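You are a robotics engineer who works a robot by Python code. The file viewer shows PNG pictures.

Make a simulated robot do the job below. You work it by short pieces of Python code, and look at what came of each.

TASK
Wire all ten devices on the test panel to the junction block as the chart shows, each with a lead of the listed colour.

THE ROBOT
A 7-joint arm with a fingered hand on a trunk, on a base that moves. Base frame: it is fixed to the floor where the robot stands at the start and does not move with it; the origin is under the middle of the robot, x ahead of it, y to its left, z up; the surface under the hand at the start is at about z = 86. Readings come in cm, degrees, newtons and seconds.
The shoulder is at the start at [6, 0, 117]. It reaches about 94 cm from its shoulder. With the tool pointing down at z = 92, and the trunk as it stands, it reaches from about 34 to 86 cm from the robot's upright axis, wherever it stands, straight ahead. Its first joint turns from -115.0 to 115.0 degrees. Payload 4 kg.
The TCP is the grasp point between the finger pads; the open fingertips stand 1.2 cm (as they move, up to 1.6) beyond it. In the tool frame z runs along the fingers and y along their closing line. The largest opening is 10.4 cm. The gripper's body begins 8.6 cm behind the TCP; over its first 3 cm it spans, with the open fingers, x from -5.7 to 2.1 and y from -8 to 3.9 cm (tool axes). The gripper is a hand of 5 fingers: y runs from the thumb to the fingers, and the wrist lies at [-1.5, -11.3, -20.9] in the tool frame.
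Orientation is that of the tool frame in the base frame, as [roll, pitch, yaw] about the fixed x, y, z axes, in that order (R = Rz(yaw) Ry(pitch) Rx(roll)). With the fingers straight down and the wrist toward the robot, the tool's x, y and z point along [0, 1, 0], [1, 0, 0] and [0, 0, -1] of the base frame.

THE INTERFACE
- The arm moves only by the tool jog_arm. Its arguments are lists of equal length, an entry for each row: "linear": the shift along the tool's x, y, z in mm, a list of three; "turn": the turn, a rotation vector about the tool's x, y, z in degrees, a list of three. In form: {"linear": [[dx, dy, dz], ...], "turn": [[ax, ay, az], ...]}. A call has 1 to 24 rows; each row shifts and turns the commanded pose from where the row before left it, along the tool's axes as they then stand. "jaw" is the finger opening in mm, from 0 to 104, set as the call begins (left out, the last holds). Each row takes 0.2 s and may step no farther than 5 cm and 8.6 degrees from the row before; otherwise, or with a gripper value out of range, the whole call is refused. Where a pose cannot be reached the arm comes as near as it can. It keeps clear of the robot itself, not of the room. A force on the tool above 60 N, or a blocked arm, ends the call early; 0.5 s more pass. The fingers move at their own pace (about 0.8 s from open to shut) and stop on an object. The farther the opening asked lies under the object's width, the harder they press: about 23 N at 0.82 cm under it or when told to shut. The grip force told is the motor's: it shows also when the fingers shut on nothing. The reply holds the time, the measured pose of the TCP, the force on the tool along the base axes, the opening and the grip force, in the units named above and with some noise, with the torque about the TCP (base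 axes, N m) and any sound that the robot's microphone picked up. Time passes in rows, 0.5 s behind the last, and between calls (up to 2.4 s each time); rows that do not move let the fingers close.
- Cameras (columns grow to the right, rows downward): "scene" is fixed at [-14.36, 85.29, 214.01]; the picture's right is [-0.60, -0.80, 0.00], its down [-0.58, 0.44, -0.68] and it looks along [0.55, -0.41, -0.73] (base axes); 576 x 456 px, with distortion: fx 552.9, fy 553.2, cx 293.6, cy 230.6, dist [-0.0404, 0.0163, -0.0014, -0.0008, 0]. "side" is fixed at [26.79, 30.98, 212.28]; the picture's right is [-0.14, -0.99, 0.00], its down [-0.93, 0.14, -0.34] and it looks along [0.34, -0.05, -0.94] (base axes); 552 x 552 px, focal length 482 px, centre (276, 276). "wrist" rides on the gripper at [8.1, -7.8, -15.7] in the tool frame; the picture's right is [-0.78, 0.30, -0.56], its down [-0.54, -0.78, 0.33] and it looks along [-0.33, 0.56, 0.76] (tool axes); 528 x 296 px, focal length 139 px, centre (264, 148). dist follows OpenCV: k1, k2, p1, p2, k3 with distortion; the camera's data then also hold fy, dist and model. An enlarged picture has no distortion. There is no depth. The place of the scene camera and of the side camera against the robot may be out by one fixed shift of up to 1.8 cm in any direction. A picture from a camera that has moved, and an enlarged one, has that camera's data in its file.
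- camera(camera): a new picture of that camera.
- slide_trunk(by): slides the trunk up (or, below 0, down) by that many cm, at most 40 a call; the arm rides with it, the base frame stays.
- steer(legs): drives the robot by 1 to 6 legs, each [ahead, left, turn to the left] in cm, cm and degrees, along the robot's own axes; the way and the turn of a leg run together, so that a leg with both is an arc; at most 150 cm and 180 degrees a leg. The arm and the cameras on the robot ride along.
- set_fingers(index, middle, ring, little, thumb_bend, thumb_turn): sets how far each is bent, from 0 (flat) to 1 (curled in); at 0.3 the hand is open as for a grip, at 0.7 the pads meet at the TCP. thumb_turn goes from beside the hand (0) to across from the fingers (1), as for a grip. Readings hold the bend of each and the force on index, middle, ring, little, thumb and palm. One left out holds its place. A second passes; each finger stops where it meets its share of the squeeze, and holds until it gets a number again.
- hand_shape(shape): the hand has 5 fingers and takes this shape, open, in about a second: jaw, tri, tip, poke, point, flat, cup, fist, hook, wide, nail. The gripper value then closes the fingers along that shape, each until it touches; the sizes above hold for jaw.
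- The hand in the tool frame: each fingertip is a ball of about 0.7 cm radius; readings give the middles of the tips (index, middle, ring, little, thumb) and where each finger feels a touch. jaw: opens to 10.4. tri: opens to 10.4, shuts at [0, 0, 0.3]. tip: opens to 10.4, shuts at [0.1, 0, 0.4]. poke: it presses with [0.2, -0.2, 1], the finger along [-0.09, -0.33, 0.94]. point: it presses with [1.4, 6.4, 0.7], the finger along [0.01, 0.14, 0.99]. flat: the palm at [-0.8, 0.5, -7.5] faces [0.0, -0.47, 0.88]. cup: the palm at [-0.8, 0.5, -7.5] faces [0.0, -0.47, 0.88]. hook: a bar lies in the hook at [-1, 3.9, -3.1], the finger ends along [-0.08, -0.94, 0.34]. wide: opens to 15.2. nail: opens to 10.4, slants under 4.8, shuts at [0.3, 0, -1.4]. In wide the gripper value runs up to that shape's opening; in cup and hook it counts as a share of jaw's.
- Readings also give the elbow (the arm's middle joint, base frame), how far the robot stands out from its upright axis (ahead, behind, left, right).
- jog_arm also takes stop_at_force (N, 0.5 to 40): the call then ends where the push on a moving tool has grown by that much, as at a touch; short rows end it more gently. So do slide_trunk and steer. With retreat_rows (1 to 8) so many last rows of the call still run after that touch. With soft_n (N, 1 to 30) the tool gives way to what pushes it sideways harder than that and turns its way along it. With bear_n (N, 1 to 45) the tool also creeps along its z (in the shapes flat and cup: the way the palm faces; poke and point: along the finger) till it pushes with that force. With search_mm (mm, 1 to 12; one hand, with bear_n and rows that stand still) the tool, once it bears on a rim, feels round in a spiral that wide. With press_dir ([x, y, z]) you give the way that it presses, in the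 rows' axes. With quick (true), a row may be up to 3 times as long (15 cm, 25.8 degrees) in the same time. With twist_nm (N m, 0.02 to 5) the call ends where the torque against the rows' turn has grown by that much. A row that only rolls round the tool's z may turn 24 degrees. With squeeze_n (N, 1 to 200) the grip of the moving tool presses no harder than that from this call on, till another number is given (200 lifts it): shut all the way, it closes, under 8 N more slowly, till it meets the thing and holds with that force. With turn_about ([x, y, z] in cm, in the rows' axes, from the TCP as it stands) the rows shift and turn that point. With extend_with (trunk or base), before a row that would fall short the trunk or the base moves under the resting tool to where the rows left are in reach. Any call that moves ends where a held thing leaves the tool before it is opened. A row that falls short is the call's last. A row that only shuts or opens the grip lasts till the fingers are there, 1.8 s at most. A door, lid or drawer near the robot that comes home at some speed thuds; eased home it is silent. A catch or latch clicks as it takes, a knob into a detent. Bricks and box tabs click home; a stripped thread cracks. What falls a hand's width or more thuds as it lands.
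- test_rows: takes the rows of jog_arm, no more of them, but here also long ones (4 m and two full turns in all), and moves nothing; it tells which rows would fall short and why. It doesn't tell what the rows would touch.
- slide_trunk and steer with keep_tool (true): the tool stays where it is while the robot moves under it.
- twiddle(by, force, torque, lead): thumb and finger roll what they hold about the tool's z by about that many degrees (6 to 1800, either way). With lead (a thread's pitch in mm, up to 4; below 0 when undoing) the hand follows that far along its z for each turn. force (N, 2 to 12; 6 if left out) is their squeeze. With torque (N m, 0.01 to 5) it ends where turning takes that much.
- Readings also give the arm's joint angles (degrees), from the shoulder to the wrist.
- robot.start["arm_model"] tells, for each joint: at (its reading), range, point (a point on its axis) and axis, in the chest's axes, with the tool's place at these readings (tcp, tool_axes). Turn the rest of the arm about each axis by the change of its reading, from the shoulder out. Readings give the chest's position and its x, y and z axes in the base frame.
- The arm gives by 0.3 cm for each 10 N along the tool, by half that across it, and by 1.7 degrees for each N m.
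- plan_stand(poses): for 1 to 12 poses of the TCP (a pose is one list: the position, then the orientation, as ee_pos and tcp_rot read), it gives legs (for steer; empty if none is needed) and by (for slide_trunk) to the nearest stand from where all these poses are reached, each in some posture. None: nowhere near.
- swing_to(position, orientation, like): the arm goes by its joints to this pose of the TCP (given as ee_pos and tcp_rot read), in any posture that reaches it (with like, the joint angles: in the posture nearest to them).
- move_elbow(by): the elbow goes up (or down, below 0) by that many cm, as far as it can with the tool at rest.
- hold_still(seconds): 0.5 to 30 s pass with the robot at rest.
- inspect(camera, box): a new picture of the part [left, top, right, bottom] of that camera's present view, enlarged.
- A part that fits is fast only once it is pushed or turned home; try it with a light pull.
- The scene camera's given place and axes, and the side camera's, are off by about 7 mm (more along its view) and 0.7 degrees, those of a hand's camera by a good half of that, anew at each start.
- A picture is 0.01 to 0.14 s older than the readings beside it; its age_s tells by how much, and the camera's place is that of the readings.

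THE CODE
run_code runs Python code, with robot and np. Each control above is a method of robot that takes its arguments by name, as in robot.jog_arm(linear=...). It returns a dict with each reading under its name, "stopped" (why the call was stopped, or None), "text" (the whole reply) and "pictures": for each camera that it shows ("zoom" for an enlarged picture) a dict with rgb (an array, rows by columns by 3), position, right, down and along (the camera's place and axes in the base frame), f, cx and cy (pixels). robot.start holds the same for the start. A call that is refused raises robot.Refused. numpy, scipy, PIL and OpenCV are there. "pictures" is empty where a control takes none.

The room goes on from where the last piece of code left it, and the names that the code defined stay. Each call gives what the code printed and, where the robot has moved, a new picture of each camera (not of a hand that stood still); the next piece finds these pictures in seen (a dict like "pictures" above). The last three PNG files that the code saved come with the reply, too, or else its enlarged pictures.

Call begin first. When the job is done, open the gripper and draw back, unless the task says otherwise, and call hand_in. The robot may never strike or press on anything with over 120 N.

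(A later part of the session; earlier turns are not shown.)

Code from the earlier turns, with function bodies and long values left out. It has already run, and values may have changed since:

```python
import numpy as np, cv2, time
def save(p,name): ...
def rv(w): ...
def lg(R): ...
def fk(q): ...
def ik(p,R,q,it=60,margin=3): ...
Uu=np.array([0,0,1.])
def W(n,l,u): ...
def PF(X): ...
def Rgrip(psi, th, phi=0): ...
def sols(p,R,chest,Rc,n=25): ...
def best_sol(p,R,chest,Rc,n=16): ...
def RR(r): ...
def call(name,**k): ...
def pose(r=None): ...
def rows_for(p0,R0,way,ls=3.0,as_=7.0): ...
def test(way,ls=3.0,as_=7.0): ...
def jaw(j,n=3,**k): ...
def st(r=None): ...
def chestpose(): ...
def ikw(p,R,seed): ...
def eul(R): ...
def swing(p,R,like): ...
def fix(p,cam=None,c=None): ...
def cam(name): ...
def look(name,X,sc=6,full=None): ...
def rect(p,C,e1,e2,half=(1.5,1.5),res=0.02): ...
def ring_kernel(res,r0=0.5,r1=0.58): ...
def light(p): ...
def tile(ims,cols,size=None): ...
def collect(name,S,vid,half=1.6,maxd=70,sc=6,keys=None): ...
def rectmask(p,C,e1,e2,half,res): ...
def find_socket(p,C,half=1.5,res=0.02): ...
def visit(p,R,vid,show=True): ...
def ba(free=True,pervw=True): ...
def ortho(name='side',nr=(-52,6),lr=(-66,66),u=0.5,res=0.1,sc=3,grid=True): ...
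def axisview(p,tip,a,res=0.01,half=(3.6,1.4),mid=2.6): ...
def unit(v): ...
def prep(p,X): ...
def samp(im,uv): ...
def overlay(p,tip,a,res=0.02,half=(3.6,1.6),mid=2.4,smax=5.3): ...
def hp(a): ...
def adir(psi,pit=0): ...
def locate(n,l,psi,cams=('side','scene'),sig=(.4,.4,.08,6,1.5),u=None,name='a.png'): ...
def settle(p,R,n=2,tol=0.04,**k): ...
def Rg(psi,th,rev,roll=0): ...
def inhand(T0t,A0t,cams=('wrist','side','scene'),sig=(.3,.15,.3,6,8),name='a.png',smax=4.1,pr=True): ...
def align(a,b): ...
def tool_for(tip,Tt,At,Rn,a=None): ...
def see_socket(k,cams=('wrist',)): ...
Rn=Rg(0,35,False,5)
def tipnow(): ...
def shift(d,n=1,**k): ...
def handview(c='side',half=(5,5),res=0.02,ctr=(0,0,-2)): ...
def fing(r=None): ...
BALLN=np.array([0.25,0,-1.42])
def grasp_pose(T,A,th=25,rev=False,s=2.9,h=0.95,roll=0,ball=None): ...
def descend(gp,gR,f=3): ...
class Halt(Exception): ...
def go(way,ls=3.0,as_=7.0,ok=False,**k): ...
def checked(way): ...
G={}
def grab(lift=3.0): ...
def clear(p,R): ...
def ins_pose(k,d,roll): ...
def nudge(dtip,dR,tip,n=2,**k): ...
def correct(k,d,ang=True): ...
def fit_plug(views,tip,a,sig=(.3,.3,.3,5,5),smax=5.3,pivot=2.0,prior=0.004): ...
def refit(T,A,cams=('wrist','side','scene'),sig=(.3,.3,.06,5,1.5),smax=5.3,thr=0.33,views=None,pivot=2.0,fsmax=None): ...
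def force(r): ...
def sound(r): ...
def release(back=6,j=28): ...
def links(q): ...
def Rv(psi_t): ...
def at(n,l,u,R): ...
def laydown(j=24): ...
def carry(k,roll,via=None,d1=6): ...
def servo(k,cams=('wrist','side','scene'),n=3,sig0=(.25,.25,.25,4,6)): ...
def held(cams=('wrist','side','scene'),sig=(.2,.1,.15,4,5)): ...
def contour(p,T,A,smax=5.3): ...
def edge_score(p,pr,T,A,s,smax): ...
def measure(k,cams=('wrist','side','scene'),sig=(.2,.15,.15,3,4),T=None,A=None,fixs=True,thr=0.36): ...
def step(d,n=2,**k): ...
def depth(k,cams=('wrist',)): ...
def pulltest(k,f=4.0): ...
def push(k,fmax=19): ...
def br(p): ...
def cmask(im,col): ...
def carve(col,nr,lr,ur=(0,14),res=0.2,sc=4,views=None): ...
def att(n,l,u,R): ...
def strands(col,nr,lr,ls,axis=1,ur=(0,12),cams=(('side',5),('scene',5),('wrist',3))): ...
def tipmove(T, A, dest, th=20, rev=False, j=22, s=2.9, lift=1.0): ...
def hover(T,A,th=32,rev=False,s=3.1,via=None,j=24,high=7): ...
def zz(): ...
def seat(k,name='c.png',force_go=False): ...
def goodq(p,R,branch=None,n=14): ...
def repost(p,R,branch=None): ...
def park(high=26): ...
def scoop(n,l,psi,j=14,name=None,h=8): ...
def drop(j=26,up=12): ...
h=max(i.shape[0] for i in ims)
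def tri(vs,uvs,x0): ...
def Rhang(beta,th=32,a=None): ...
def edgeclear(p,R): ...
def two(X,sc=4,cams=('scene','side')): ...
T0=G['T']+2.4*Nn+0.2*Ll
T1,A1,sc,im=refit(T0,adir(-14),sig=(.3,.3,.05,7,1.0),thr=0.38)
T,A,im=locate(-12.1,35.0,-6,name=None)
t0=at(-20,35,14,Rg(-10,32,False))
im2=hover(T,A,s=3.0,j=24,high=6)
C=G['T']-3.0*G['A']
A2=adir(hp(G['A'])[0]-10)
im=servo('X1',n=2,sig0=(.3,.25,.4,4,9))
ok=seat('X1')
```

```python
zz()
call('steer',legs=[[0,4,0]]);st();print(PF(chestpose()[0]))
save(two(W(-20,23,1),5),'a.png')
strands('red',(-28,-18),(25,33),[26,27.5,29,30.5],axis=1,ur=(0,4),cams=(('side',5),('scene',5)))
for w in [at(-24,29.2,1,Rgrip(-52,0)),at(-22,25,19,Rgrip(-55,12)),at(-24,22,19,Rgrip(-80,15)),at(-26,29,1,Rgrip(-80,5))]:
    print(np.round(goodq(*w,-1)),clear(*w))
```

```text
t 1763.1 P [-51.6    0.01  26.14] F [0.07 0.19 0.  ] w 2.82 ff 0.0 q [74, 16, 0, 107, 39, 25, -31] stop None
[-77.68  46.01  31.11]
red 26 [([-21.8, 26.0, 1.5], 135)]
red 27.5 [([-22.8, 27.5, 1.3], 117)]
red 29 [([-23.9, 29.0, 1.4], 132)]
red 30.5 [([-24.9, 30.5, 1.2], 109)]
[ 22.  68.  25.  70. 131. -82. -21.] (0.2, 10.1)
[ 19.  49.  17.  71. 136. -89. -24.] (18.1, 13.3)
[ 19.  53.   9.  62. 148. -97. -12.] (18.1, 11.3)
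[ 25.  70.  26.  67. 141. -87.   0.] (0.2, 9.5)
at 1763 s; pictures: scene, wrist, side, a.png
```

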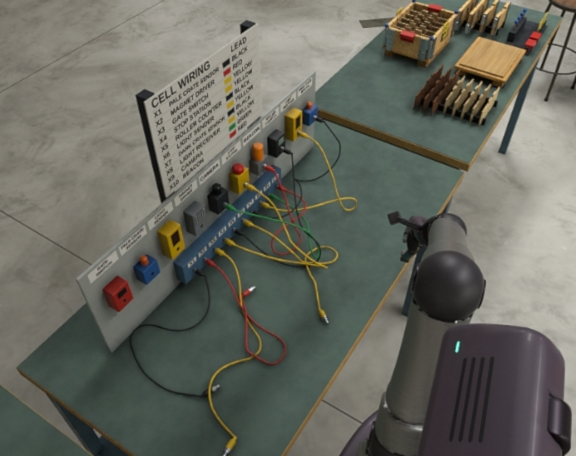

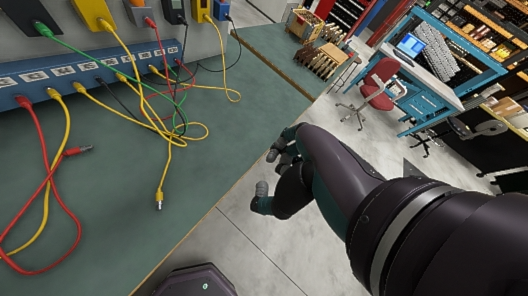

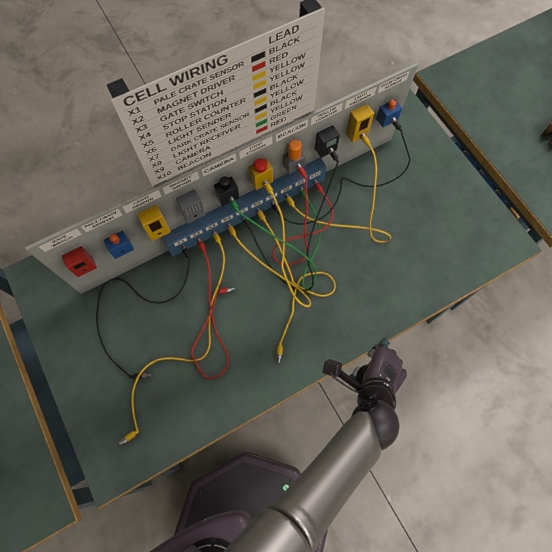

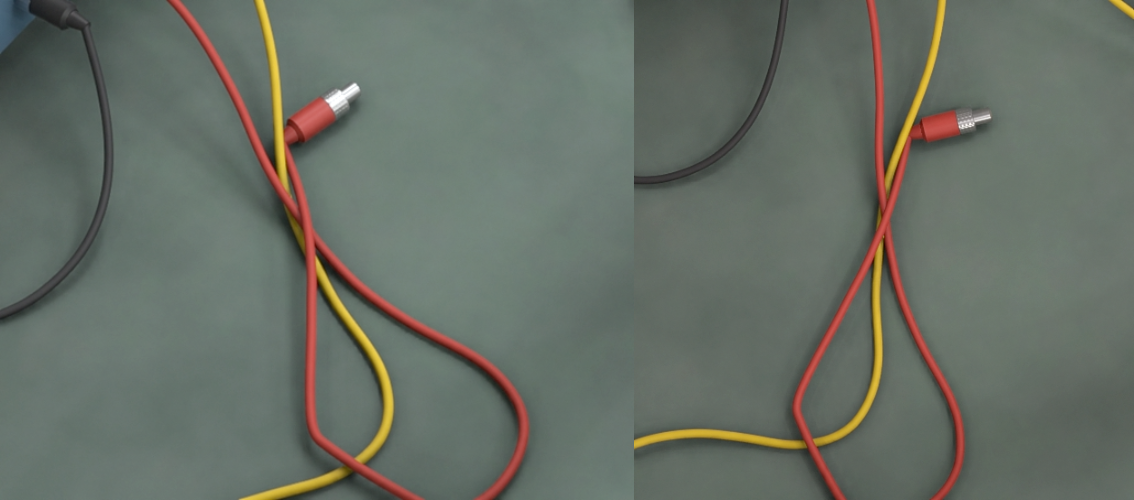

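```python
zz()
t0=at(-26,30,16,Rg(-45,20,False));repost(t0[0],t0[1],-1)
im=scoop(-23.7,28.7,-54)
go(checked([at(-23,27.5,8,Rgrip(-54,5)),at(-22,25,19,Rgrip(-55,12))]),ls=1.2,as_=4,stop_at_force=3.5)
go(checked([at(-24,21,19,Rgrip(-80,15))]),ls=1.2,as_=4);call('hold_still',seconds=1.5);st();fing()
save(im,'a.png');save(two(W(-22,15,6),4),'b.png')
```

```text
t 1767.8 P [-25.84  29.85  14.55] F [-0.58  0.44 -0.7 ] w 2.82 ff 0.1 q [7, 40, 7, 94, 133, -71, -14] stop None
t 1774.4 P [-23.92  28.75  -0.6 ] F [0.61 0.19 1.8 ] w 1.36 ff 0.0 q [15, 67, 11, 69, 143, -78, -26] stop stopped in row 9: the force on the tool changed by as much as was asked; the commanded pose now lies on the row's line, as far along as the tool got
  t 1777.3 ff 10.0 [1.9, 0.0, 0.0, 0.0, 0.0, 0.0] tips [0.86, 0.15, -1.46] [0.25, -1.23, -1.61] touch [0.68, 0.6, -0.77] None 
  t 1778.6 ff 10.5 [0.0, 0.0, 0.1, 0.1, 0.0, 0.0] tips [0.67, 0.29, -1.42] [0.27, -1.19, -1.58] touch None None 
t 1789.5 P [-23.97  20.92  17.58] F [-0.15 -0.03 -0.46] w 0.0 ff 10.1 q [18, 53, 7, 62, 149, -96, -13] stop None
  t 1789.5 ff 10.1 [0.0, 0.0, 0.0, 0.0, 0.0, 0.0] tips [0.38, 0.29, -1.36] [0.27, -1.19, -1.58] touch None None
at 1790 s; pictures: scene, wrist, side, a.png, b.png
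```

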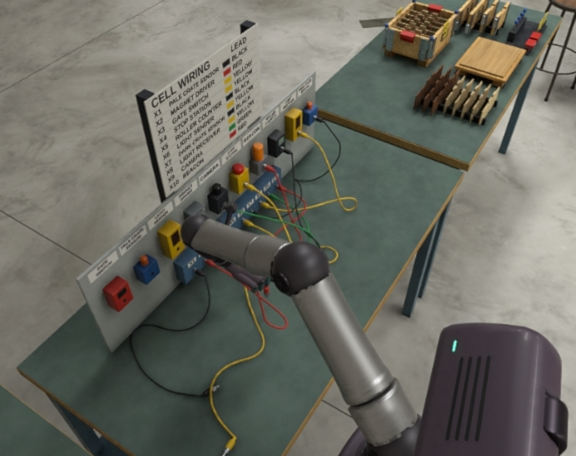

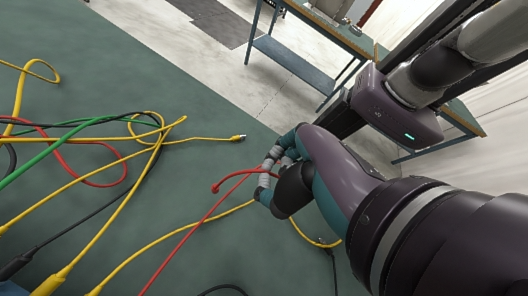

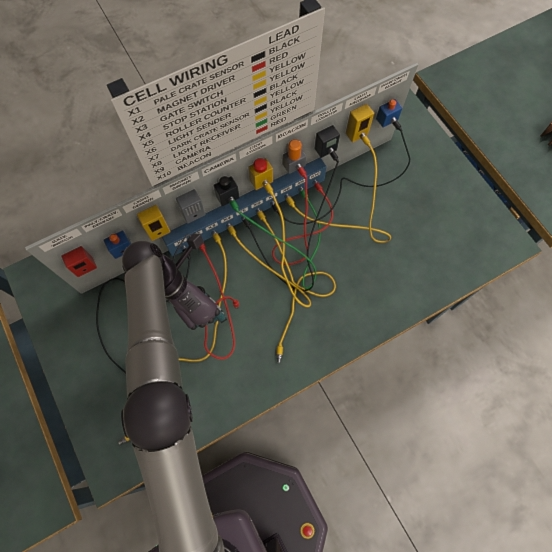

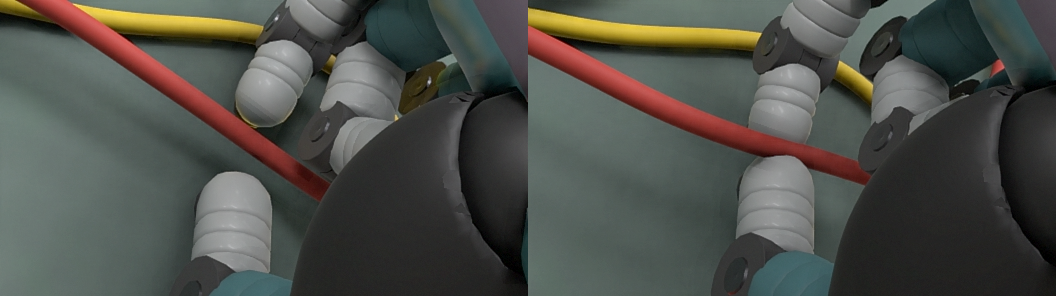

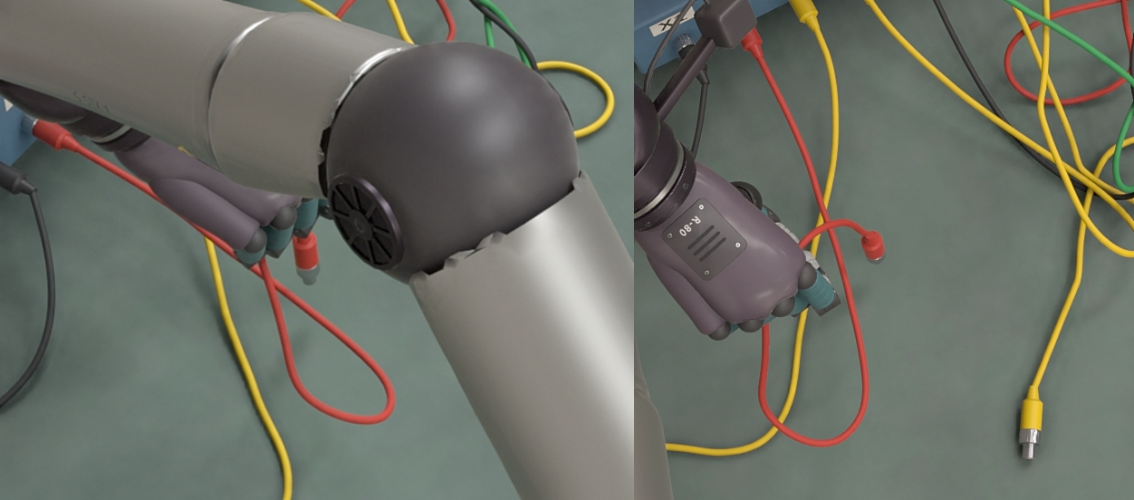

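```python
zz()
go(checked([at(-25.5,16.5,19,Rgrip(-80,15))]),ls=1.2);call('hold_still',seconds=1.2)
go(checked([at(-25.5,16.5,15.5,Rgrip(-78,12)),at(-28.5,20,11,Rgrip(-72,8)),at(-31.5,24,6,Rgrip(-66,4)),at(-32.5,25.5,3,Rgrip(-64,0))]),ls=0.8,as_=4);st()
im=two(W(-25,15,2),4)
drop()
park()
save(im,'a.png')
save(ortho(nr=(-52,10),lr=(-10,72),res=0.07),'z.png')
```

```text
t 1801.6 P [-32.74  25.86   1.61] F [-0.2  -0.24  0.6 ] w 0.0 ff 10.1 q [25, 58, 14, 86, 143, -73, -18] stop None
t 1817.0 P [-51.52   0.12  26.02] F [ 0.47 -0.18  0.2 ] w 2.61 ff 0.1 q [75, 16, 0, 107, 38, 25, -31] stop None
at 1817 s; pictures: scene, wrist, side, a.png, z.png
```

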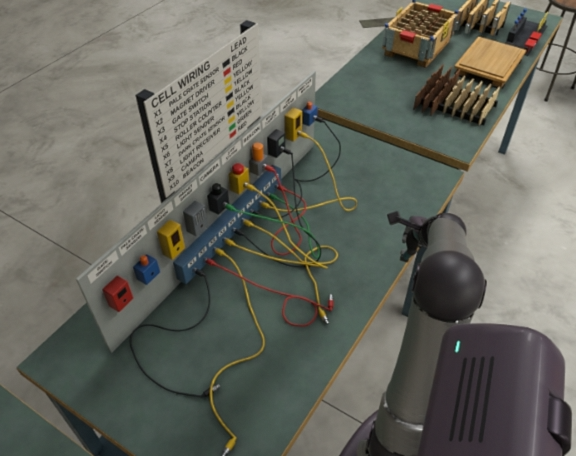

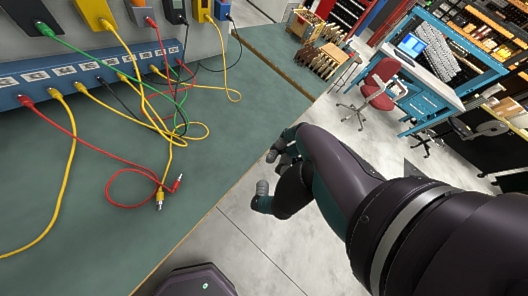

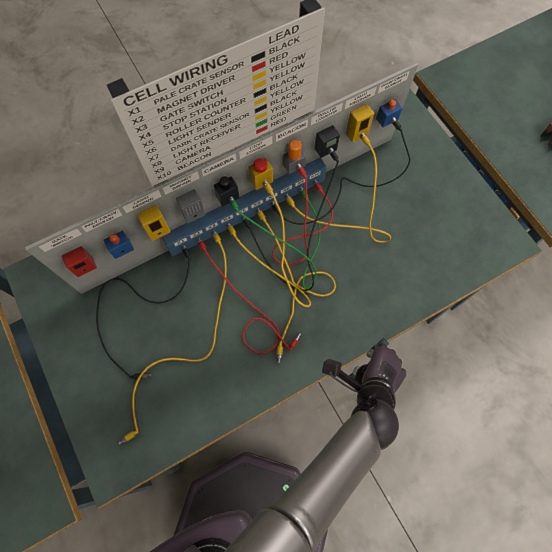

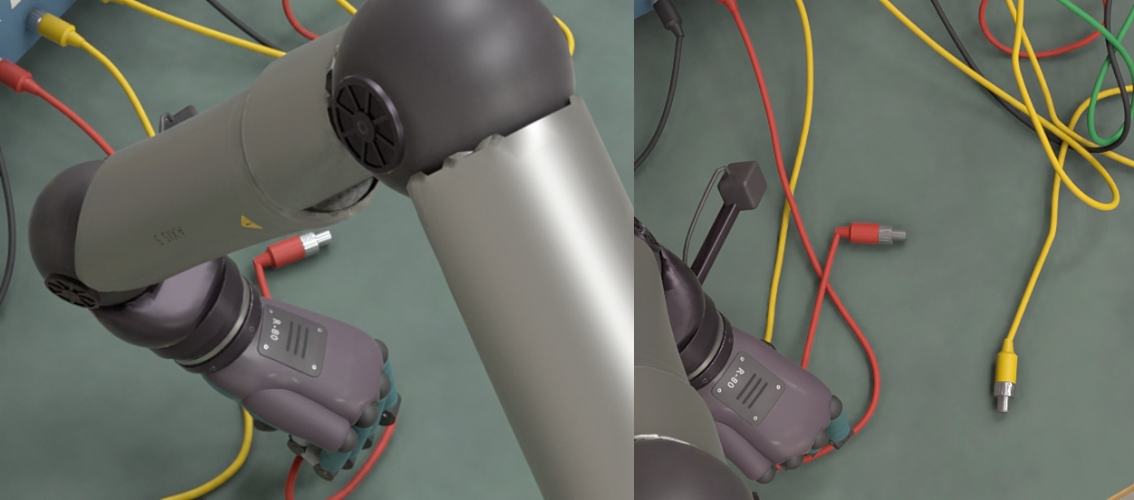

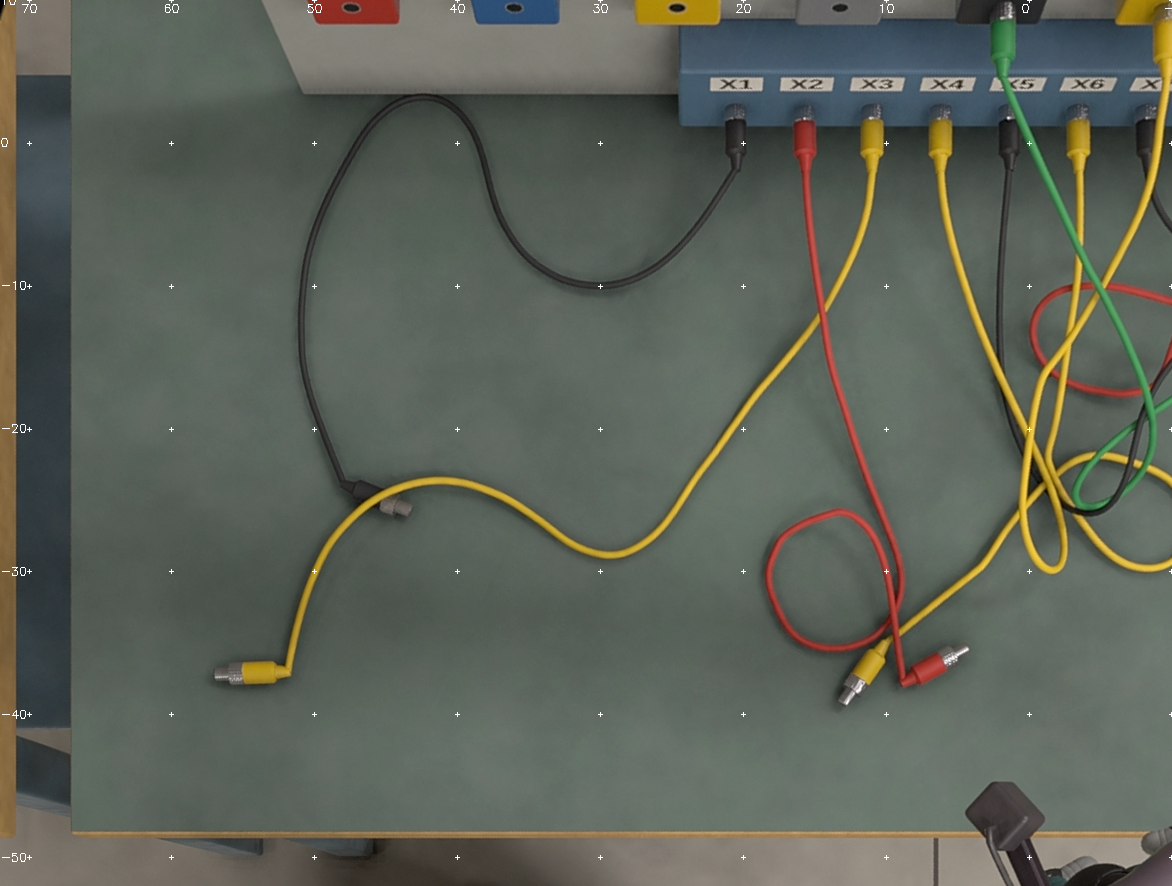

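```python
zz()
call('steer',legs=[[0,-12,0]]);st();print(PF(chestpose()[0]))
T,A,im=locate(-35.3,4.3,-60,name=None)
save(two(W(-35,8,1),6),'b.png')
t0=at(-36,10,15,Rg(-65,32,False));print(np.round(goodq(*t0,-1)));repost(t0[0],t0[1],-1)
im2=hover(T,A,s=2.8,j=22,high=6)
save(np.vstack([im,im2]),'a.png')
```

```text
t 1818.7 P [-51.78 -11.72  26.1 ] F [ 0.18 -0.93 -0.4 ] w 2.61 ff 0.0 q [75, 16, 0, 107, 38, 25, -31] stop None
[-77.85  34.29  31.16]
plug [-35.34   4.4    0.65] (-60.9, -0.1) [0.35, 0.36]
[ 10.  38.  -1. 106. 130. -65.   8.]
t 1822.8 P [-35.78   9.58  13.69] F [0.17 1.01 0.4 ] w 2.61 ff 0.2 q [11, 37, 0, 106, 130, -66, 8] stop None
t 1824.8 P [-36.37   6.28   1.73] F [-0.27  0.08 -0.21] w 2.24 ff 0.2 q [12, 54, -4, 105, 119, -52, 19] stop None
plug [-35.44   4.52   0.64] (-61.0, -0.1) {'wrist': 0.37, 'side': 0.17, 'scene': 0.16} moved [-0.1   0.12 -0.01]
at 1825 s; pictures: scene, wrist, side, b.png, a.png
```

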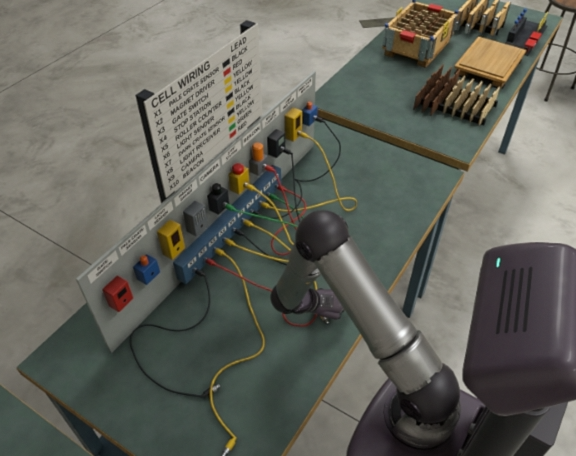

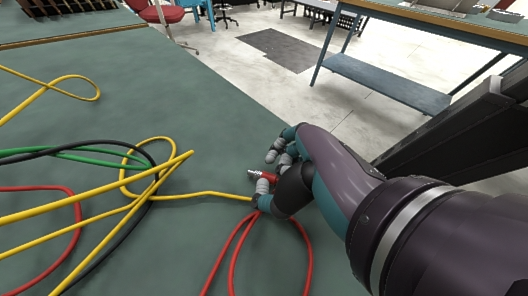

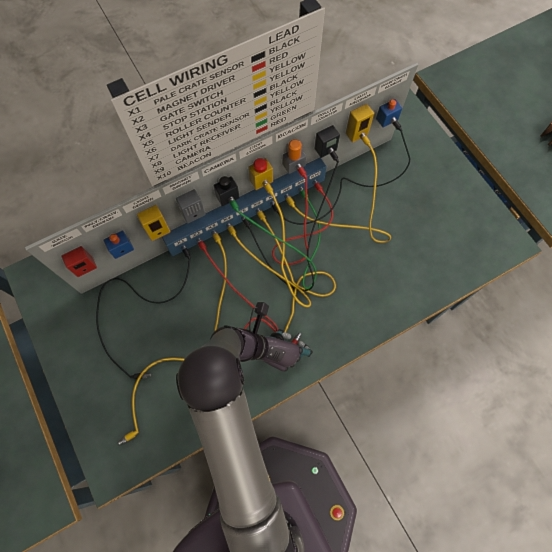

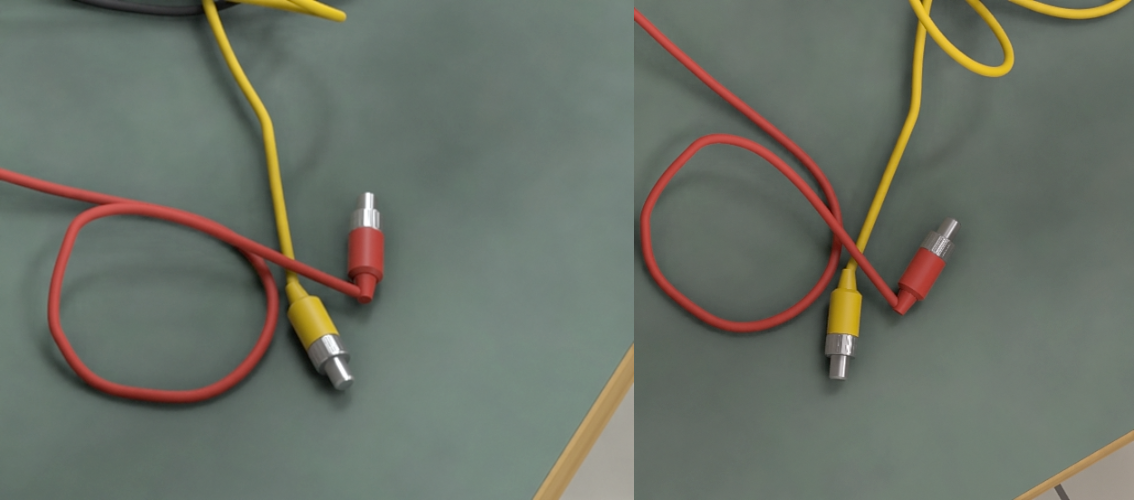

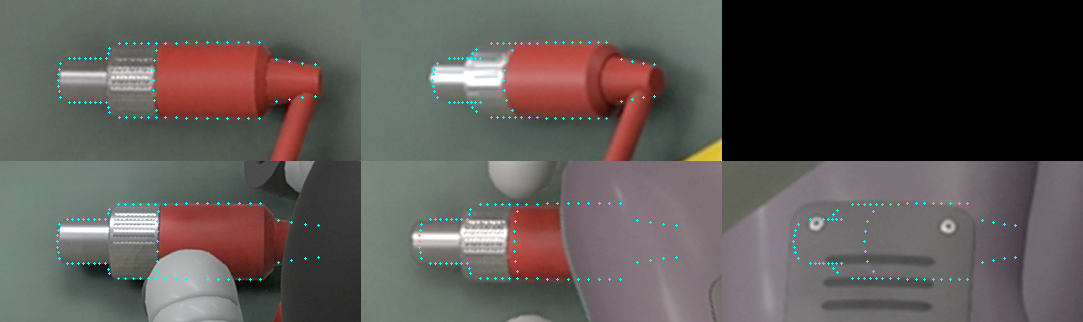

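```python
zz()
C=G['T']-2.8*G['A'];A2=adir(hp(G['A'])[0]-16);T2=C+2.8*A2
gp,gR=grasp_pose(T2,A2,th=32,rev=False,s=2.8,h=0.9)
go((gp+1.4*Uu,gR),ls=0.7,stop_at_force=6)
r=go((gp-0.6*Uu,gR),ls=0.2,stop_at_force=3,ok=True);dz=(pose()[0]-gp)[2];print('down',round(dz,2),r.get('touch'))
assert dz<0.6
jaw(0,5,squeeze_n=10);fing()
Rn=Rg(-55,32,False);h=0.9+max(dz,0)
go(checked([(pose()[0]+0.7*Uu,gR),at(-40,0,h+0.7,Rn),at(-40,0,h+0.05,Rn)]),ls=0.8,as_=4);fing()
jaw(22,3,squeeze_n=200)
T0=W(-40,0,0.66)+2.8*adir(-50)
T1,A1,sc,im=refit(T0,adir(-50),sig=(.3,.3,.05,9,1.0),thr=0.38);print(PF(T1),hp(A1),sc)
save(im,'a.png');save(br(look('wrist',T1-3*A1,3)),'b.png')
```

```text
down 0.71 [None, None, None, [-4.28, 0.35, -4.26], None]
Traceback (most recent call last):
  File "code164", line 6, in <module>
    assert dz<0.6
           ^^^^^^
AssertionError
at 1828 s; pictures: scene, wrist, side
```

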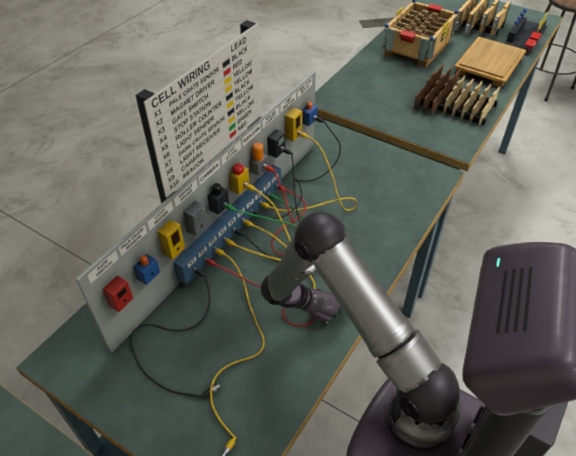

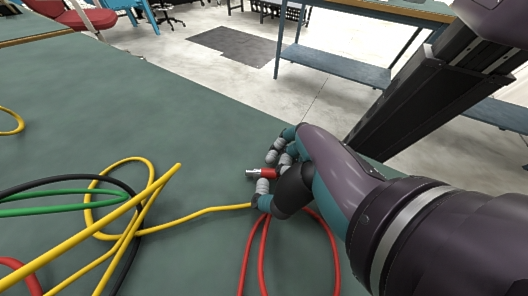

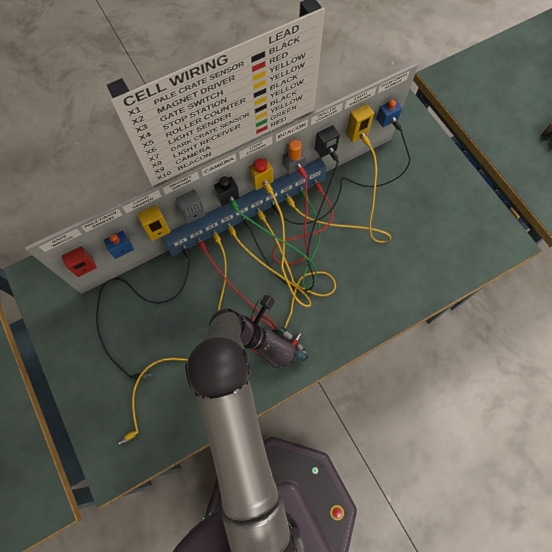

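```python
zz()
shift([0,0,1.0],2)
A2=adir(hp(G['A'])[0]-10);T2=C+2.8*A2
gp,gR=grasp_pose(T2,A2,th=14,rev=False,s=2.8,h=0.9)
go(checked([(gp+1.5*Uu,gR)]),ls=0.7,as_=4)
r=go((gp-0.6*Uu,gR),ls=0.2,stop_at_force=3,ok=True);dz=(pose()[0]-gp)[2];print('down',round(dz,2),r.get('touch'))
assert dz<0.6
jaw(0,5,squeeze_n=10);fing()
Rn=Rg(-55,14,False);h=0.9+max(dz,0)
go(checked([(pose()[0]+0.7*Uu,gR),at(-40,-1,h+0.7,Rn),at(-40,-1,h+0.05,Rn)]),ls=0.8,as_=4);fing()
jaw(22,3,squeeze_n=200)
T0=W(-40,-1,0.66)+2.8*adir(-50)
T1,A1,sc,im=refit(T0,adir(-50),sig=(.3,.3,.05,9,1.0),thr=0.38);print(PF(T1),hp(A1),sc)
save(im,'a.png');save(br(look('wrist',T1-3*A1,3)),'b.png')
```

```text
down -0.07 [None, [-0.88, 0.18, -2.29], None, None, None]
  t 1834.8 ff 10.0 [9.0, 0.1, 0.1, 0.0, 9.0, 0.0] tips [0.35, 1.12, -1.39] [0.28, -1.38, -1.53] touch [0.23, 0.57, -1.37] [0.38, -0.92, -1.41] 
  t 1837.9 ff 9.5 [9.0, 0.0, 0.1, 0.0, 9.1, 0.0] tips [0.35, 1.12, -1.39] [0.28, -1.38, -1.53] touch [0.21, 0.69, -1.33] [0.41, -0.93, -1.35] 
[-38.03  -2.87   0.66] (-52.8, 0.1) {'wrist': 0.37, 'side': 0.18, 'scene': 0.09}
at 1840 s; pictures: scene, wrist, side, a.png, b.png
```

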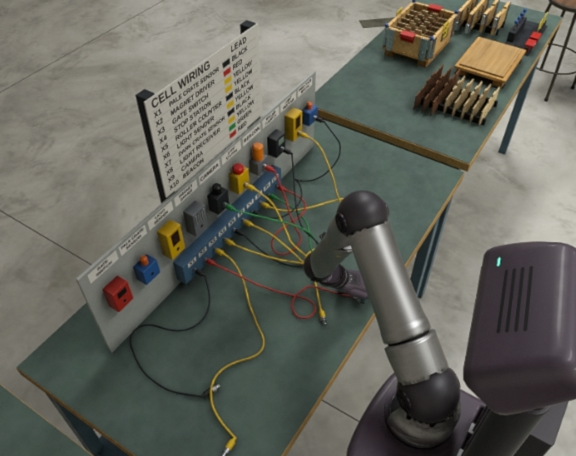

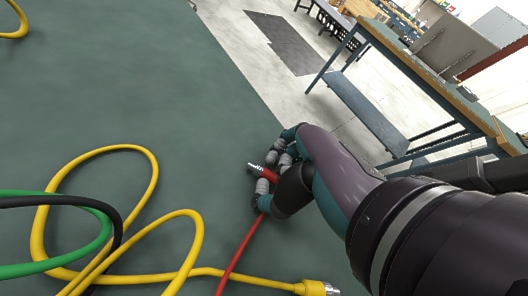

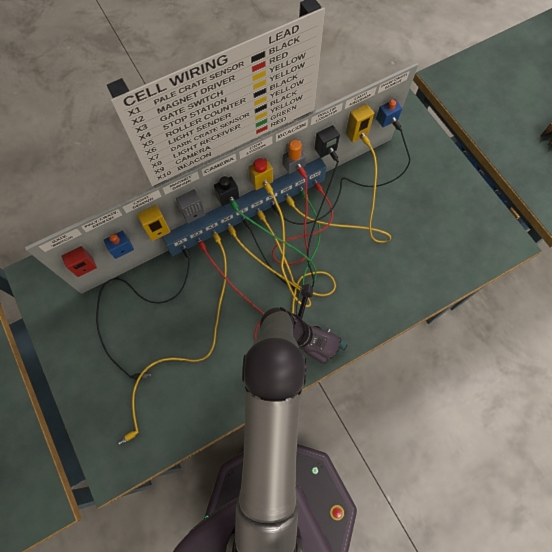

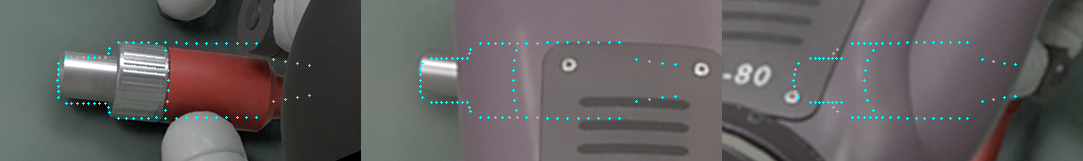

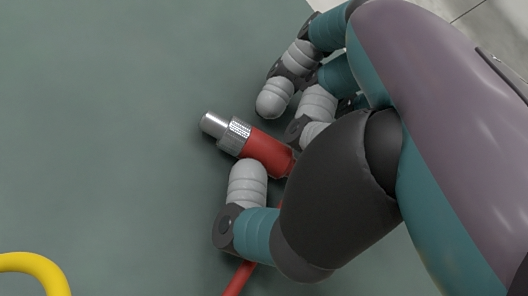

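```python
zz()
T1,A1,sc,im=refit(T1-0.1*A1,adir(-61),sig=(.15,.15,.04,4,1.0),thr=0.38,smax=4.1);print(PF(T1),hp(A1),sc)
C=T1-3.1*A1;A2=adir(hp(A1)[0]-5);G.update(T=C+3.1*A2,A=A2,th=32,rev=False,s=3.1)
gp,gR=grasp_pose(G['T'],A2,th=32,rev=False,s=3.1,h=0.9)
go(checked([(gp+0.6*Uu,gR)]),ls=0.5,as_=4,jaw=25)
T1,A1,sc,im1=refit(T1,A1,sig=(.2,.25,.04,5,1.0),thr=0.38,smax=4.1);print(PF(T1),hp(A1),sc)
save(np.vstack([im,im1]),'a.png')
```

```text
[-38.16  -2.95   0.66] (-60.1, -0.2) {'wrist': 0.49, 'side': 0.13, 'scene': 0.06}
[-37.94  -2.8    0.64] (-68.5, -0.4) {'wrist': 0.44, 'side': 0.36, 'scene': 0.03}
at 1841 s; pictures: scene, wrist, side, a.png
```

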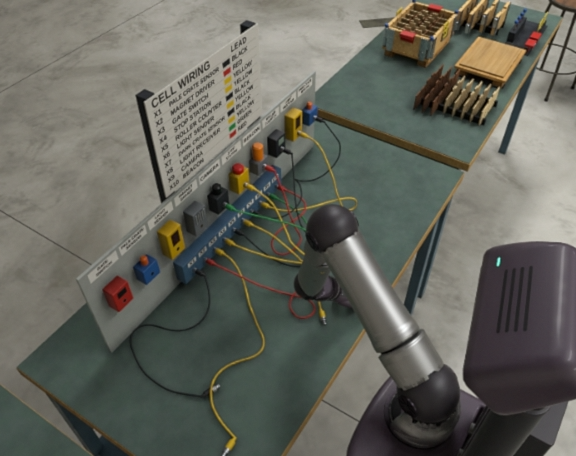

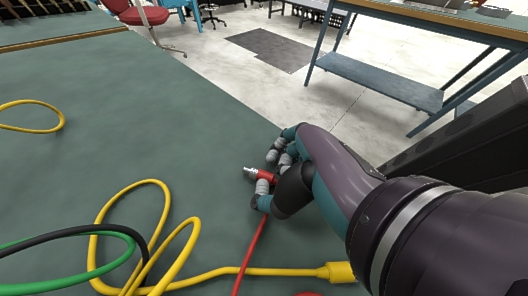

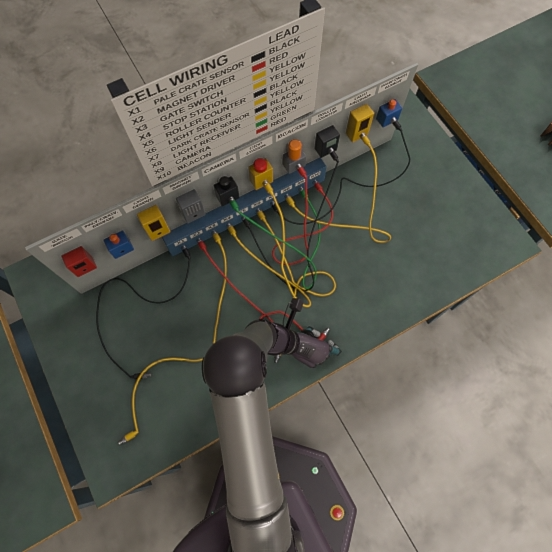

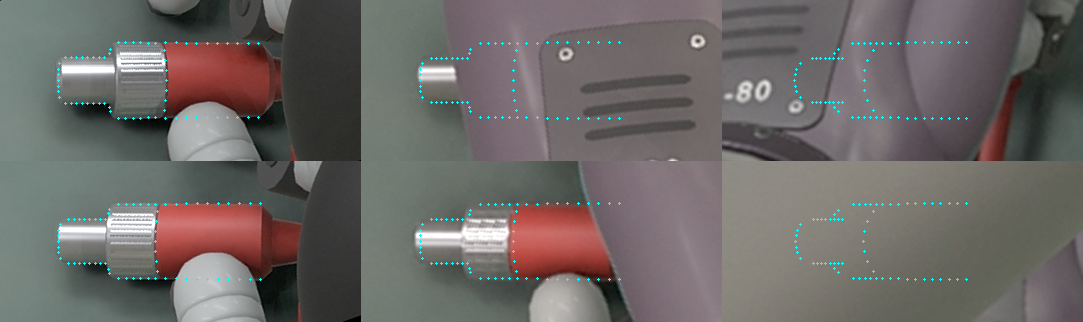

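```python
zz()
p,R=pose();Ch=p+R@BALLN;C=T1-3.05*A1;lat=unit(np.cross(Uu,A1));C=C+0.6*((Ch-C)@lat)*lat
gp,gR=grasp_pose(C+3.1*adir(-65),adir(-65),th=32,rev=False,s=3.1,h=0.9)
go((gp+0.4*Uu,gR),ls=0.3,stop_at_force=6)
r=go((gp-0.6*Uu,gR),ls=0.2,stop_at_force=3,ok=True);dz=(pose()[0]-gp)[2];print('down',round(dz,2),r.get('touch'))
shift([0,0,-0.08]);assert dz<0.35
jaw(0,5);fing()
G.update(th=32,rev=False,s=3.1,Tt=np.array([2.85,-0.2,0.25]),At=unit(np.array([0.86,-0.03,0.51])))
shift([0,0,3],5);fing();im=held(sig=(.25,.2,.2,6,5))
save(im,'a.png')
```

```text
down -0.0 None
  t 1846.4 ff 10.4 [17.5, 0.1, 0.0, 0.0, 15.4, 0.0] tips [0.29, 0.95, -1.37] [0.31, -1.34, -1.61] touch [0.29, 0.66, -1.37] [0.23, -0.81, -1.64] 
  t 1847.9 ff 9.8 [10.2, 0.0, 0.0, 0.1, 10.3, 0.1] tips [0.34, 1.07, -1.24] [0.24, -1.3, -1.55] touch [0.41, 0.59, -1.3] [0.19, -0.83, -1.5] 
held [-37.82  -3.09   3.44] (-62.2, -1.9) {'wrist': 0.37, 'side': 0.34, 'scene': 0.04} tool [ 3.1  -0.18  0.7 ] [ 0.83 -0.05  0.56] pinch [ 0.53 -0.02 -1.02]
at 1848 s; pictures: scene, wrist, side, a.png
```

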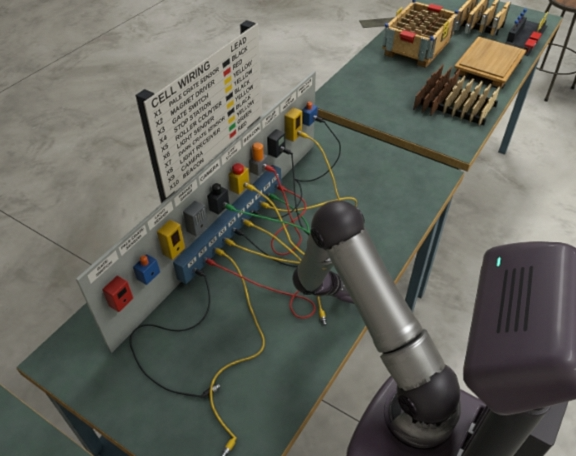

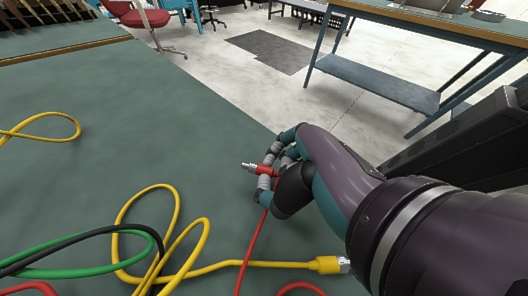

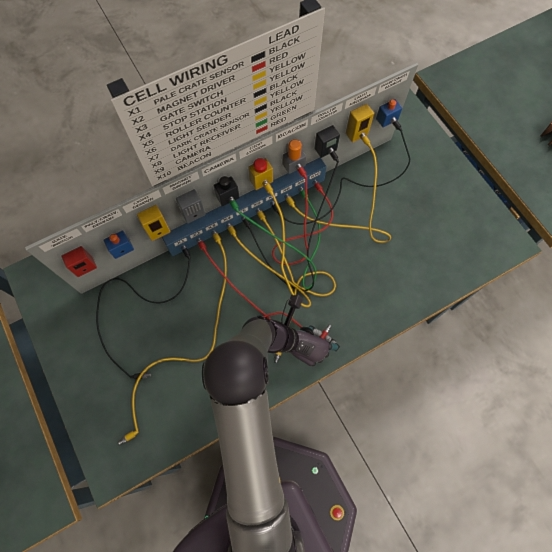

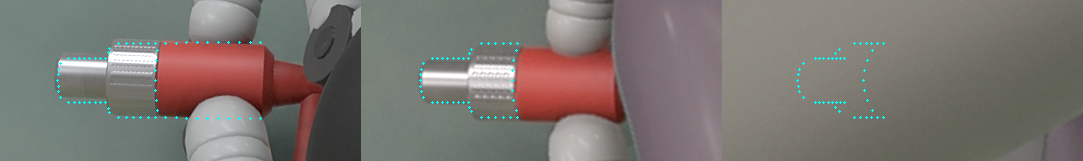

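```python
zz()
go(checked([at(-39,3,14,Rg(-55,32,False)),at(-36,18,22,Rg(-25,32,False)),at(-24,24,22,Rg(-8,32,False))]),ls=2,as_=6);st();fing()
im0=held()
carry('magnet',-20,via=[at(-15,17,20,Rg(0,32,False,-5))],d1=6)
im=servo('magnet',n=2,sig0=(.2,.2,.3,4,7))
save(im,'b.png')
```

```text
t 1853.6 P [-23.67  23.84  20.9 ] F [-0.26 -0.12  0.7 ] w 0.78 ff 10.6 q [3, 23, 9, 114, 107, -48, -13] stop None
  t 1853.6 ff 10.6 [10.1, 0.0, 0.1, 0.0, 10.1, 0.0] tips [0.34, 1.07, -1.24] [0.24, -1.3, -1.55] touch [0.43, 0.61, -1.33] [0.14, -0.78, -1.53] 
held [-20.73  23.56  21.89] (-5.0, -1.4) {'wrist': 0.47, 'side': 0.33, 'scene': 0.23} tool [ 3.02 -0.13  0.73] [ 0.83 -0.05  0.55] pinch [ 0.44  0.03 -0.98]
clear at seat (16.2, 1.2)
t 1857.6 P [-4.32 14.39 17.04] F [-0.13  0.52 -0.13] w 0.78 ff 10.3 q [2, 55, -1, 76, 92, -52, -21] stop None
  t 1857.6 ff 10.3 [10.1, 0.0, 0.0, 0.0, 10.3, 0.0] tips [0.34, 1.07, -1.24] [0.24, -1.3, -1.55] touch [0.42, 0.59, -1.3] [0.32, -0.84, -1.51] 
elbow [-43.09  32.95  51.52]
meas magnet [-1.4   0.18  0.13] (0.0, 1.4) {'wrist': 0.5, 'side': 0.62, 'scene': 0.53} {'wrist': 0.02, 'side': 0.0, 'scene': 0.01} tool [ 3.18 -0.15  0.49] [ 0.85 -0.04  0.53]
meas magnet [-0.76  0.1  -0.03] (-0.3, -0.1) {'wrist': 0.5, 'side': 0.56, 'scene': 0.49} {'wrist': 0.08, 'side': 0.0, 'scene': 0.01} tool [ 3.03 -0.23  0.56] [ 0.84 -0.04  0.54]
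meas magnet [-0.65  0.04  0.09] (0.7, 0.4) {'wrist': 0.47, 'side': 0.54, 'scene': 0.46} {'wrist': 0.05, 'side': 0.0, 'scene': 0.01} tool [ 3.13 -0.42  0.44] [ 0.85 -0.05  0.52]
at 1860 s; pictures: scene, wrist, side, b.png
```

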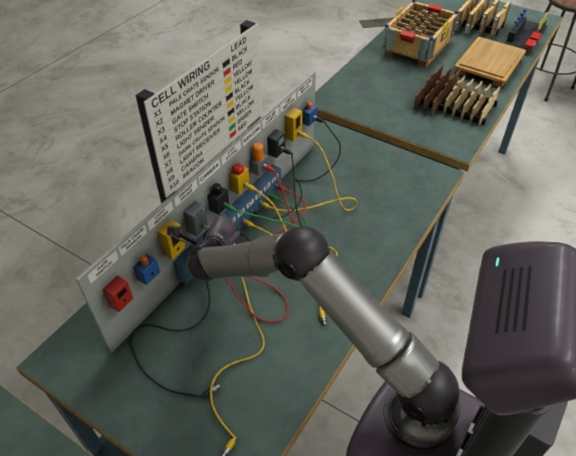

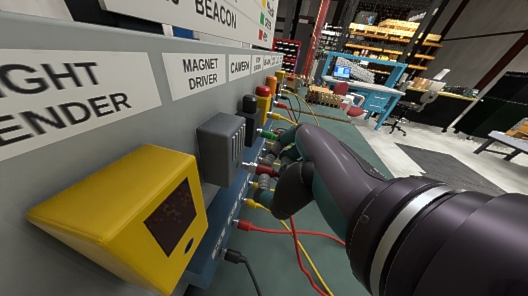

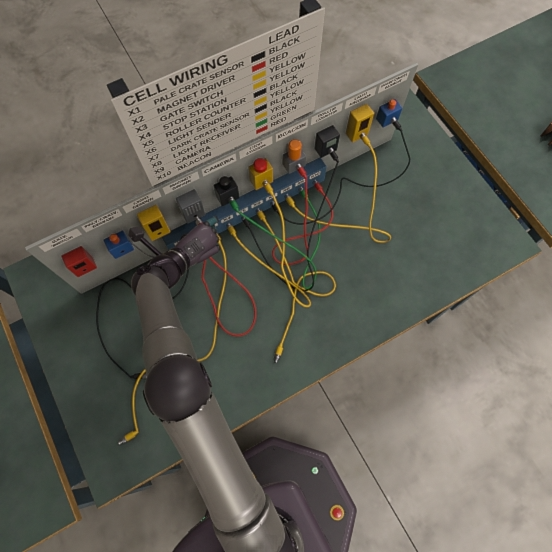

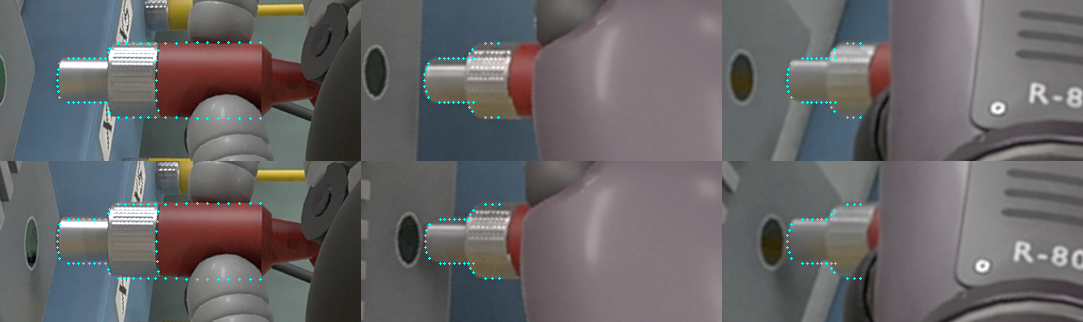

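```python
zz()
ok=seat('magnet')
if ok:
    go(checked([(W(-20,20,31),Rg(0,32,False))]))
    park()
    save(ortho(nr=(-52,10),lr=(-20,72),res=0.07),'z.png')
```

```text
clear (16.2, 1.1) cam [-2.68 28.46 31.6 ]
push -0.15:-0.1 0.10:0.0 0.35:2.1 0.60:4.3 0.85:5.1 1.10:8.0 1.35:11.8 1.53:11.2 1.71:11.9 1.89:14.5 2.07:18.0 2.25:18.9 lat [ 0.16 -0.26]
  t 1869.5 ff 23.1 [24.5, 0.0, 0.0, 0.0, 24.8, 0.0] tips [0.33, 0.91, -1.35] [-0.01, -1.27, -1.61] touch [0.35, 0.61, -1.38] [0.03, -0.83, -1.46] 
pull -0.50:-12.1 -0.50:-2.5 -0.31:3.9 -0.08:7.8
t 1878.8 P [-7.8  15.52 22.83] F [ 0.29  0.21 -0.2 ] w 2.84 ff 0.0 q [2, 44, 1, 84, 94, -54, -25] stop None
SEATED magnet
t 1884.0 P [-51.73 -11.87  25.93] F [ 0.18 -0.93  0.7 ] w 2.84 ff 0.0 q [76, 16, 1, 108, 38, 24, -31] stop None
at 1884 s; pictures: scene, wrist, side, c.png, z.png
```

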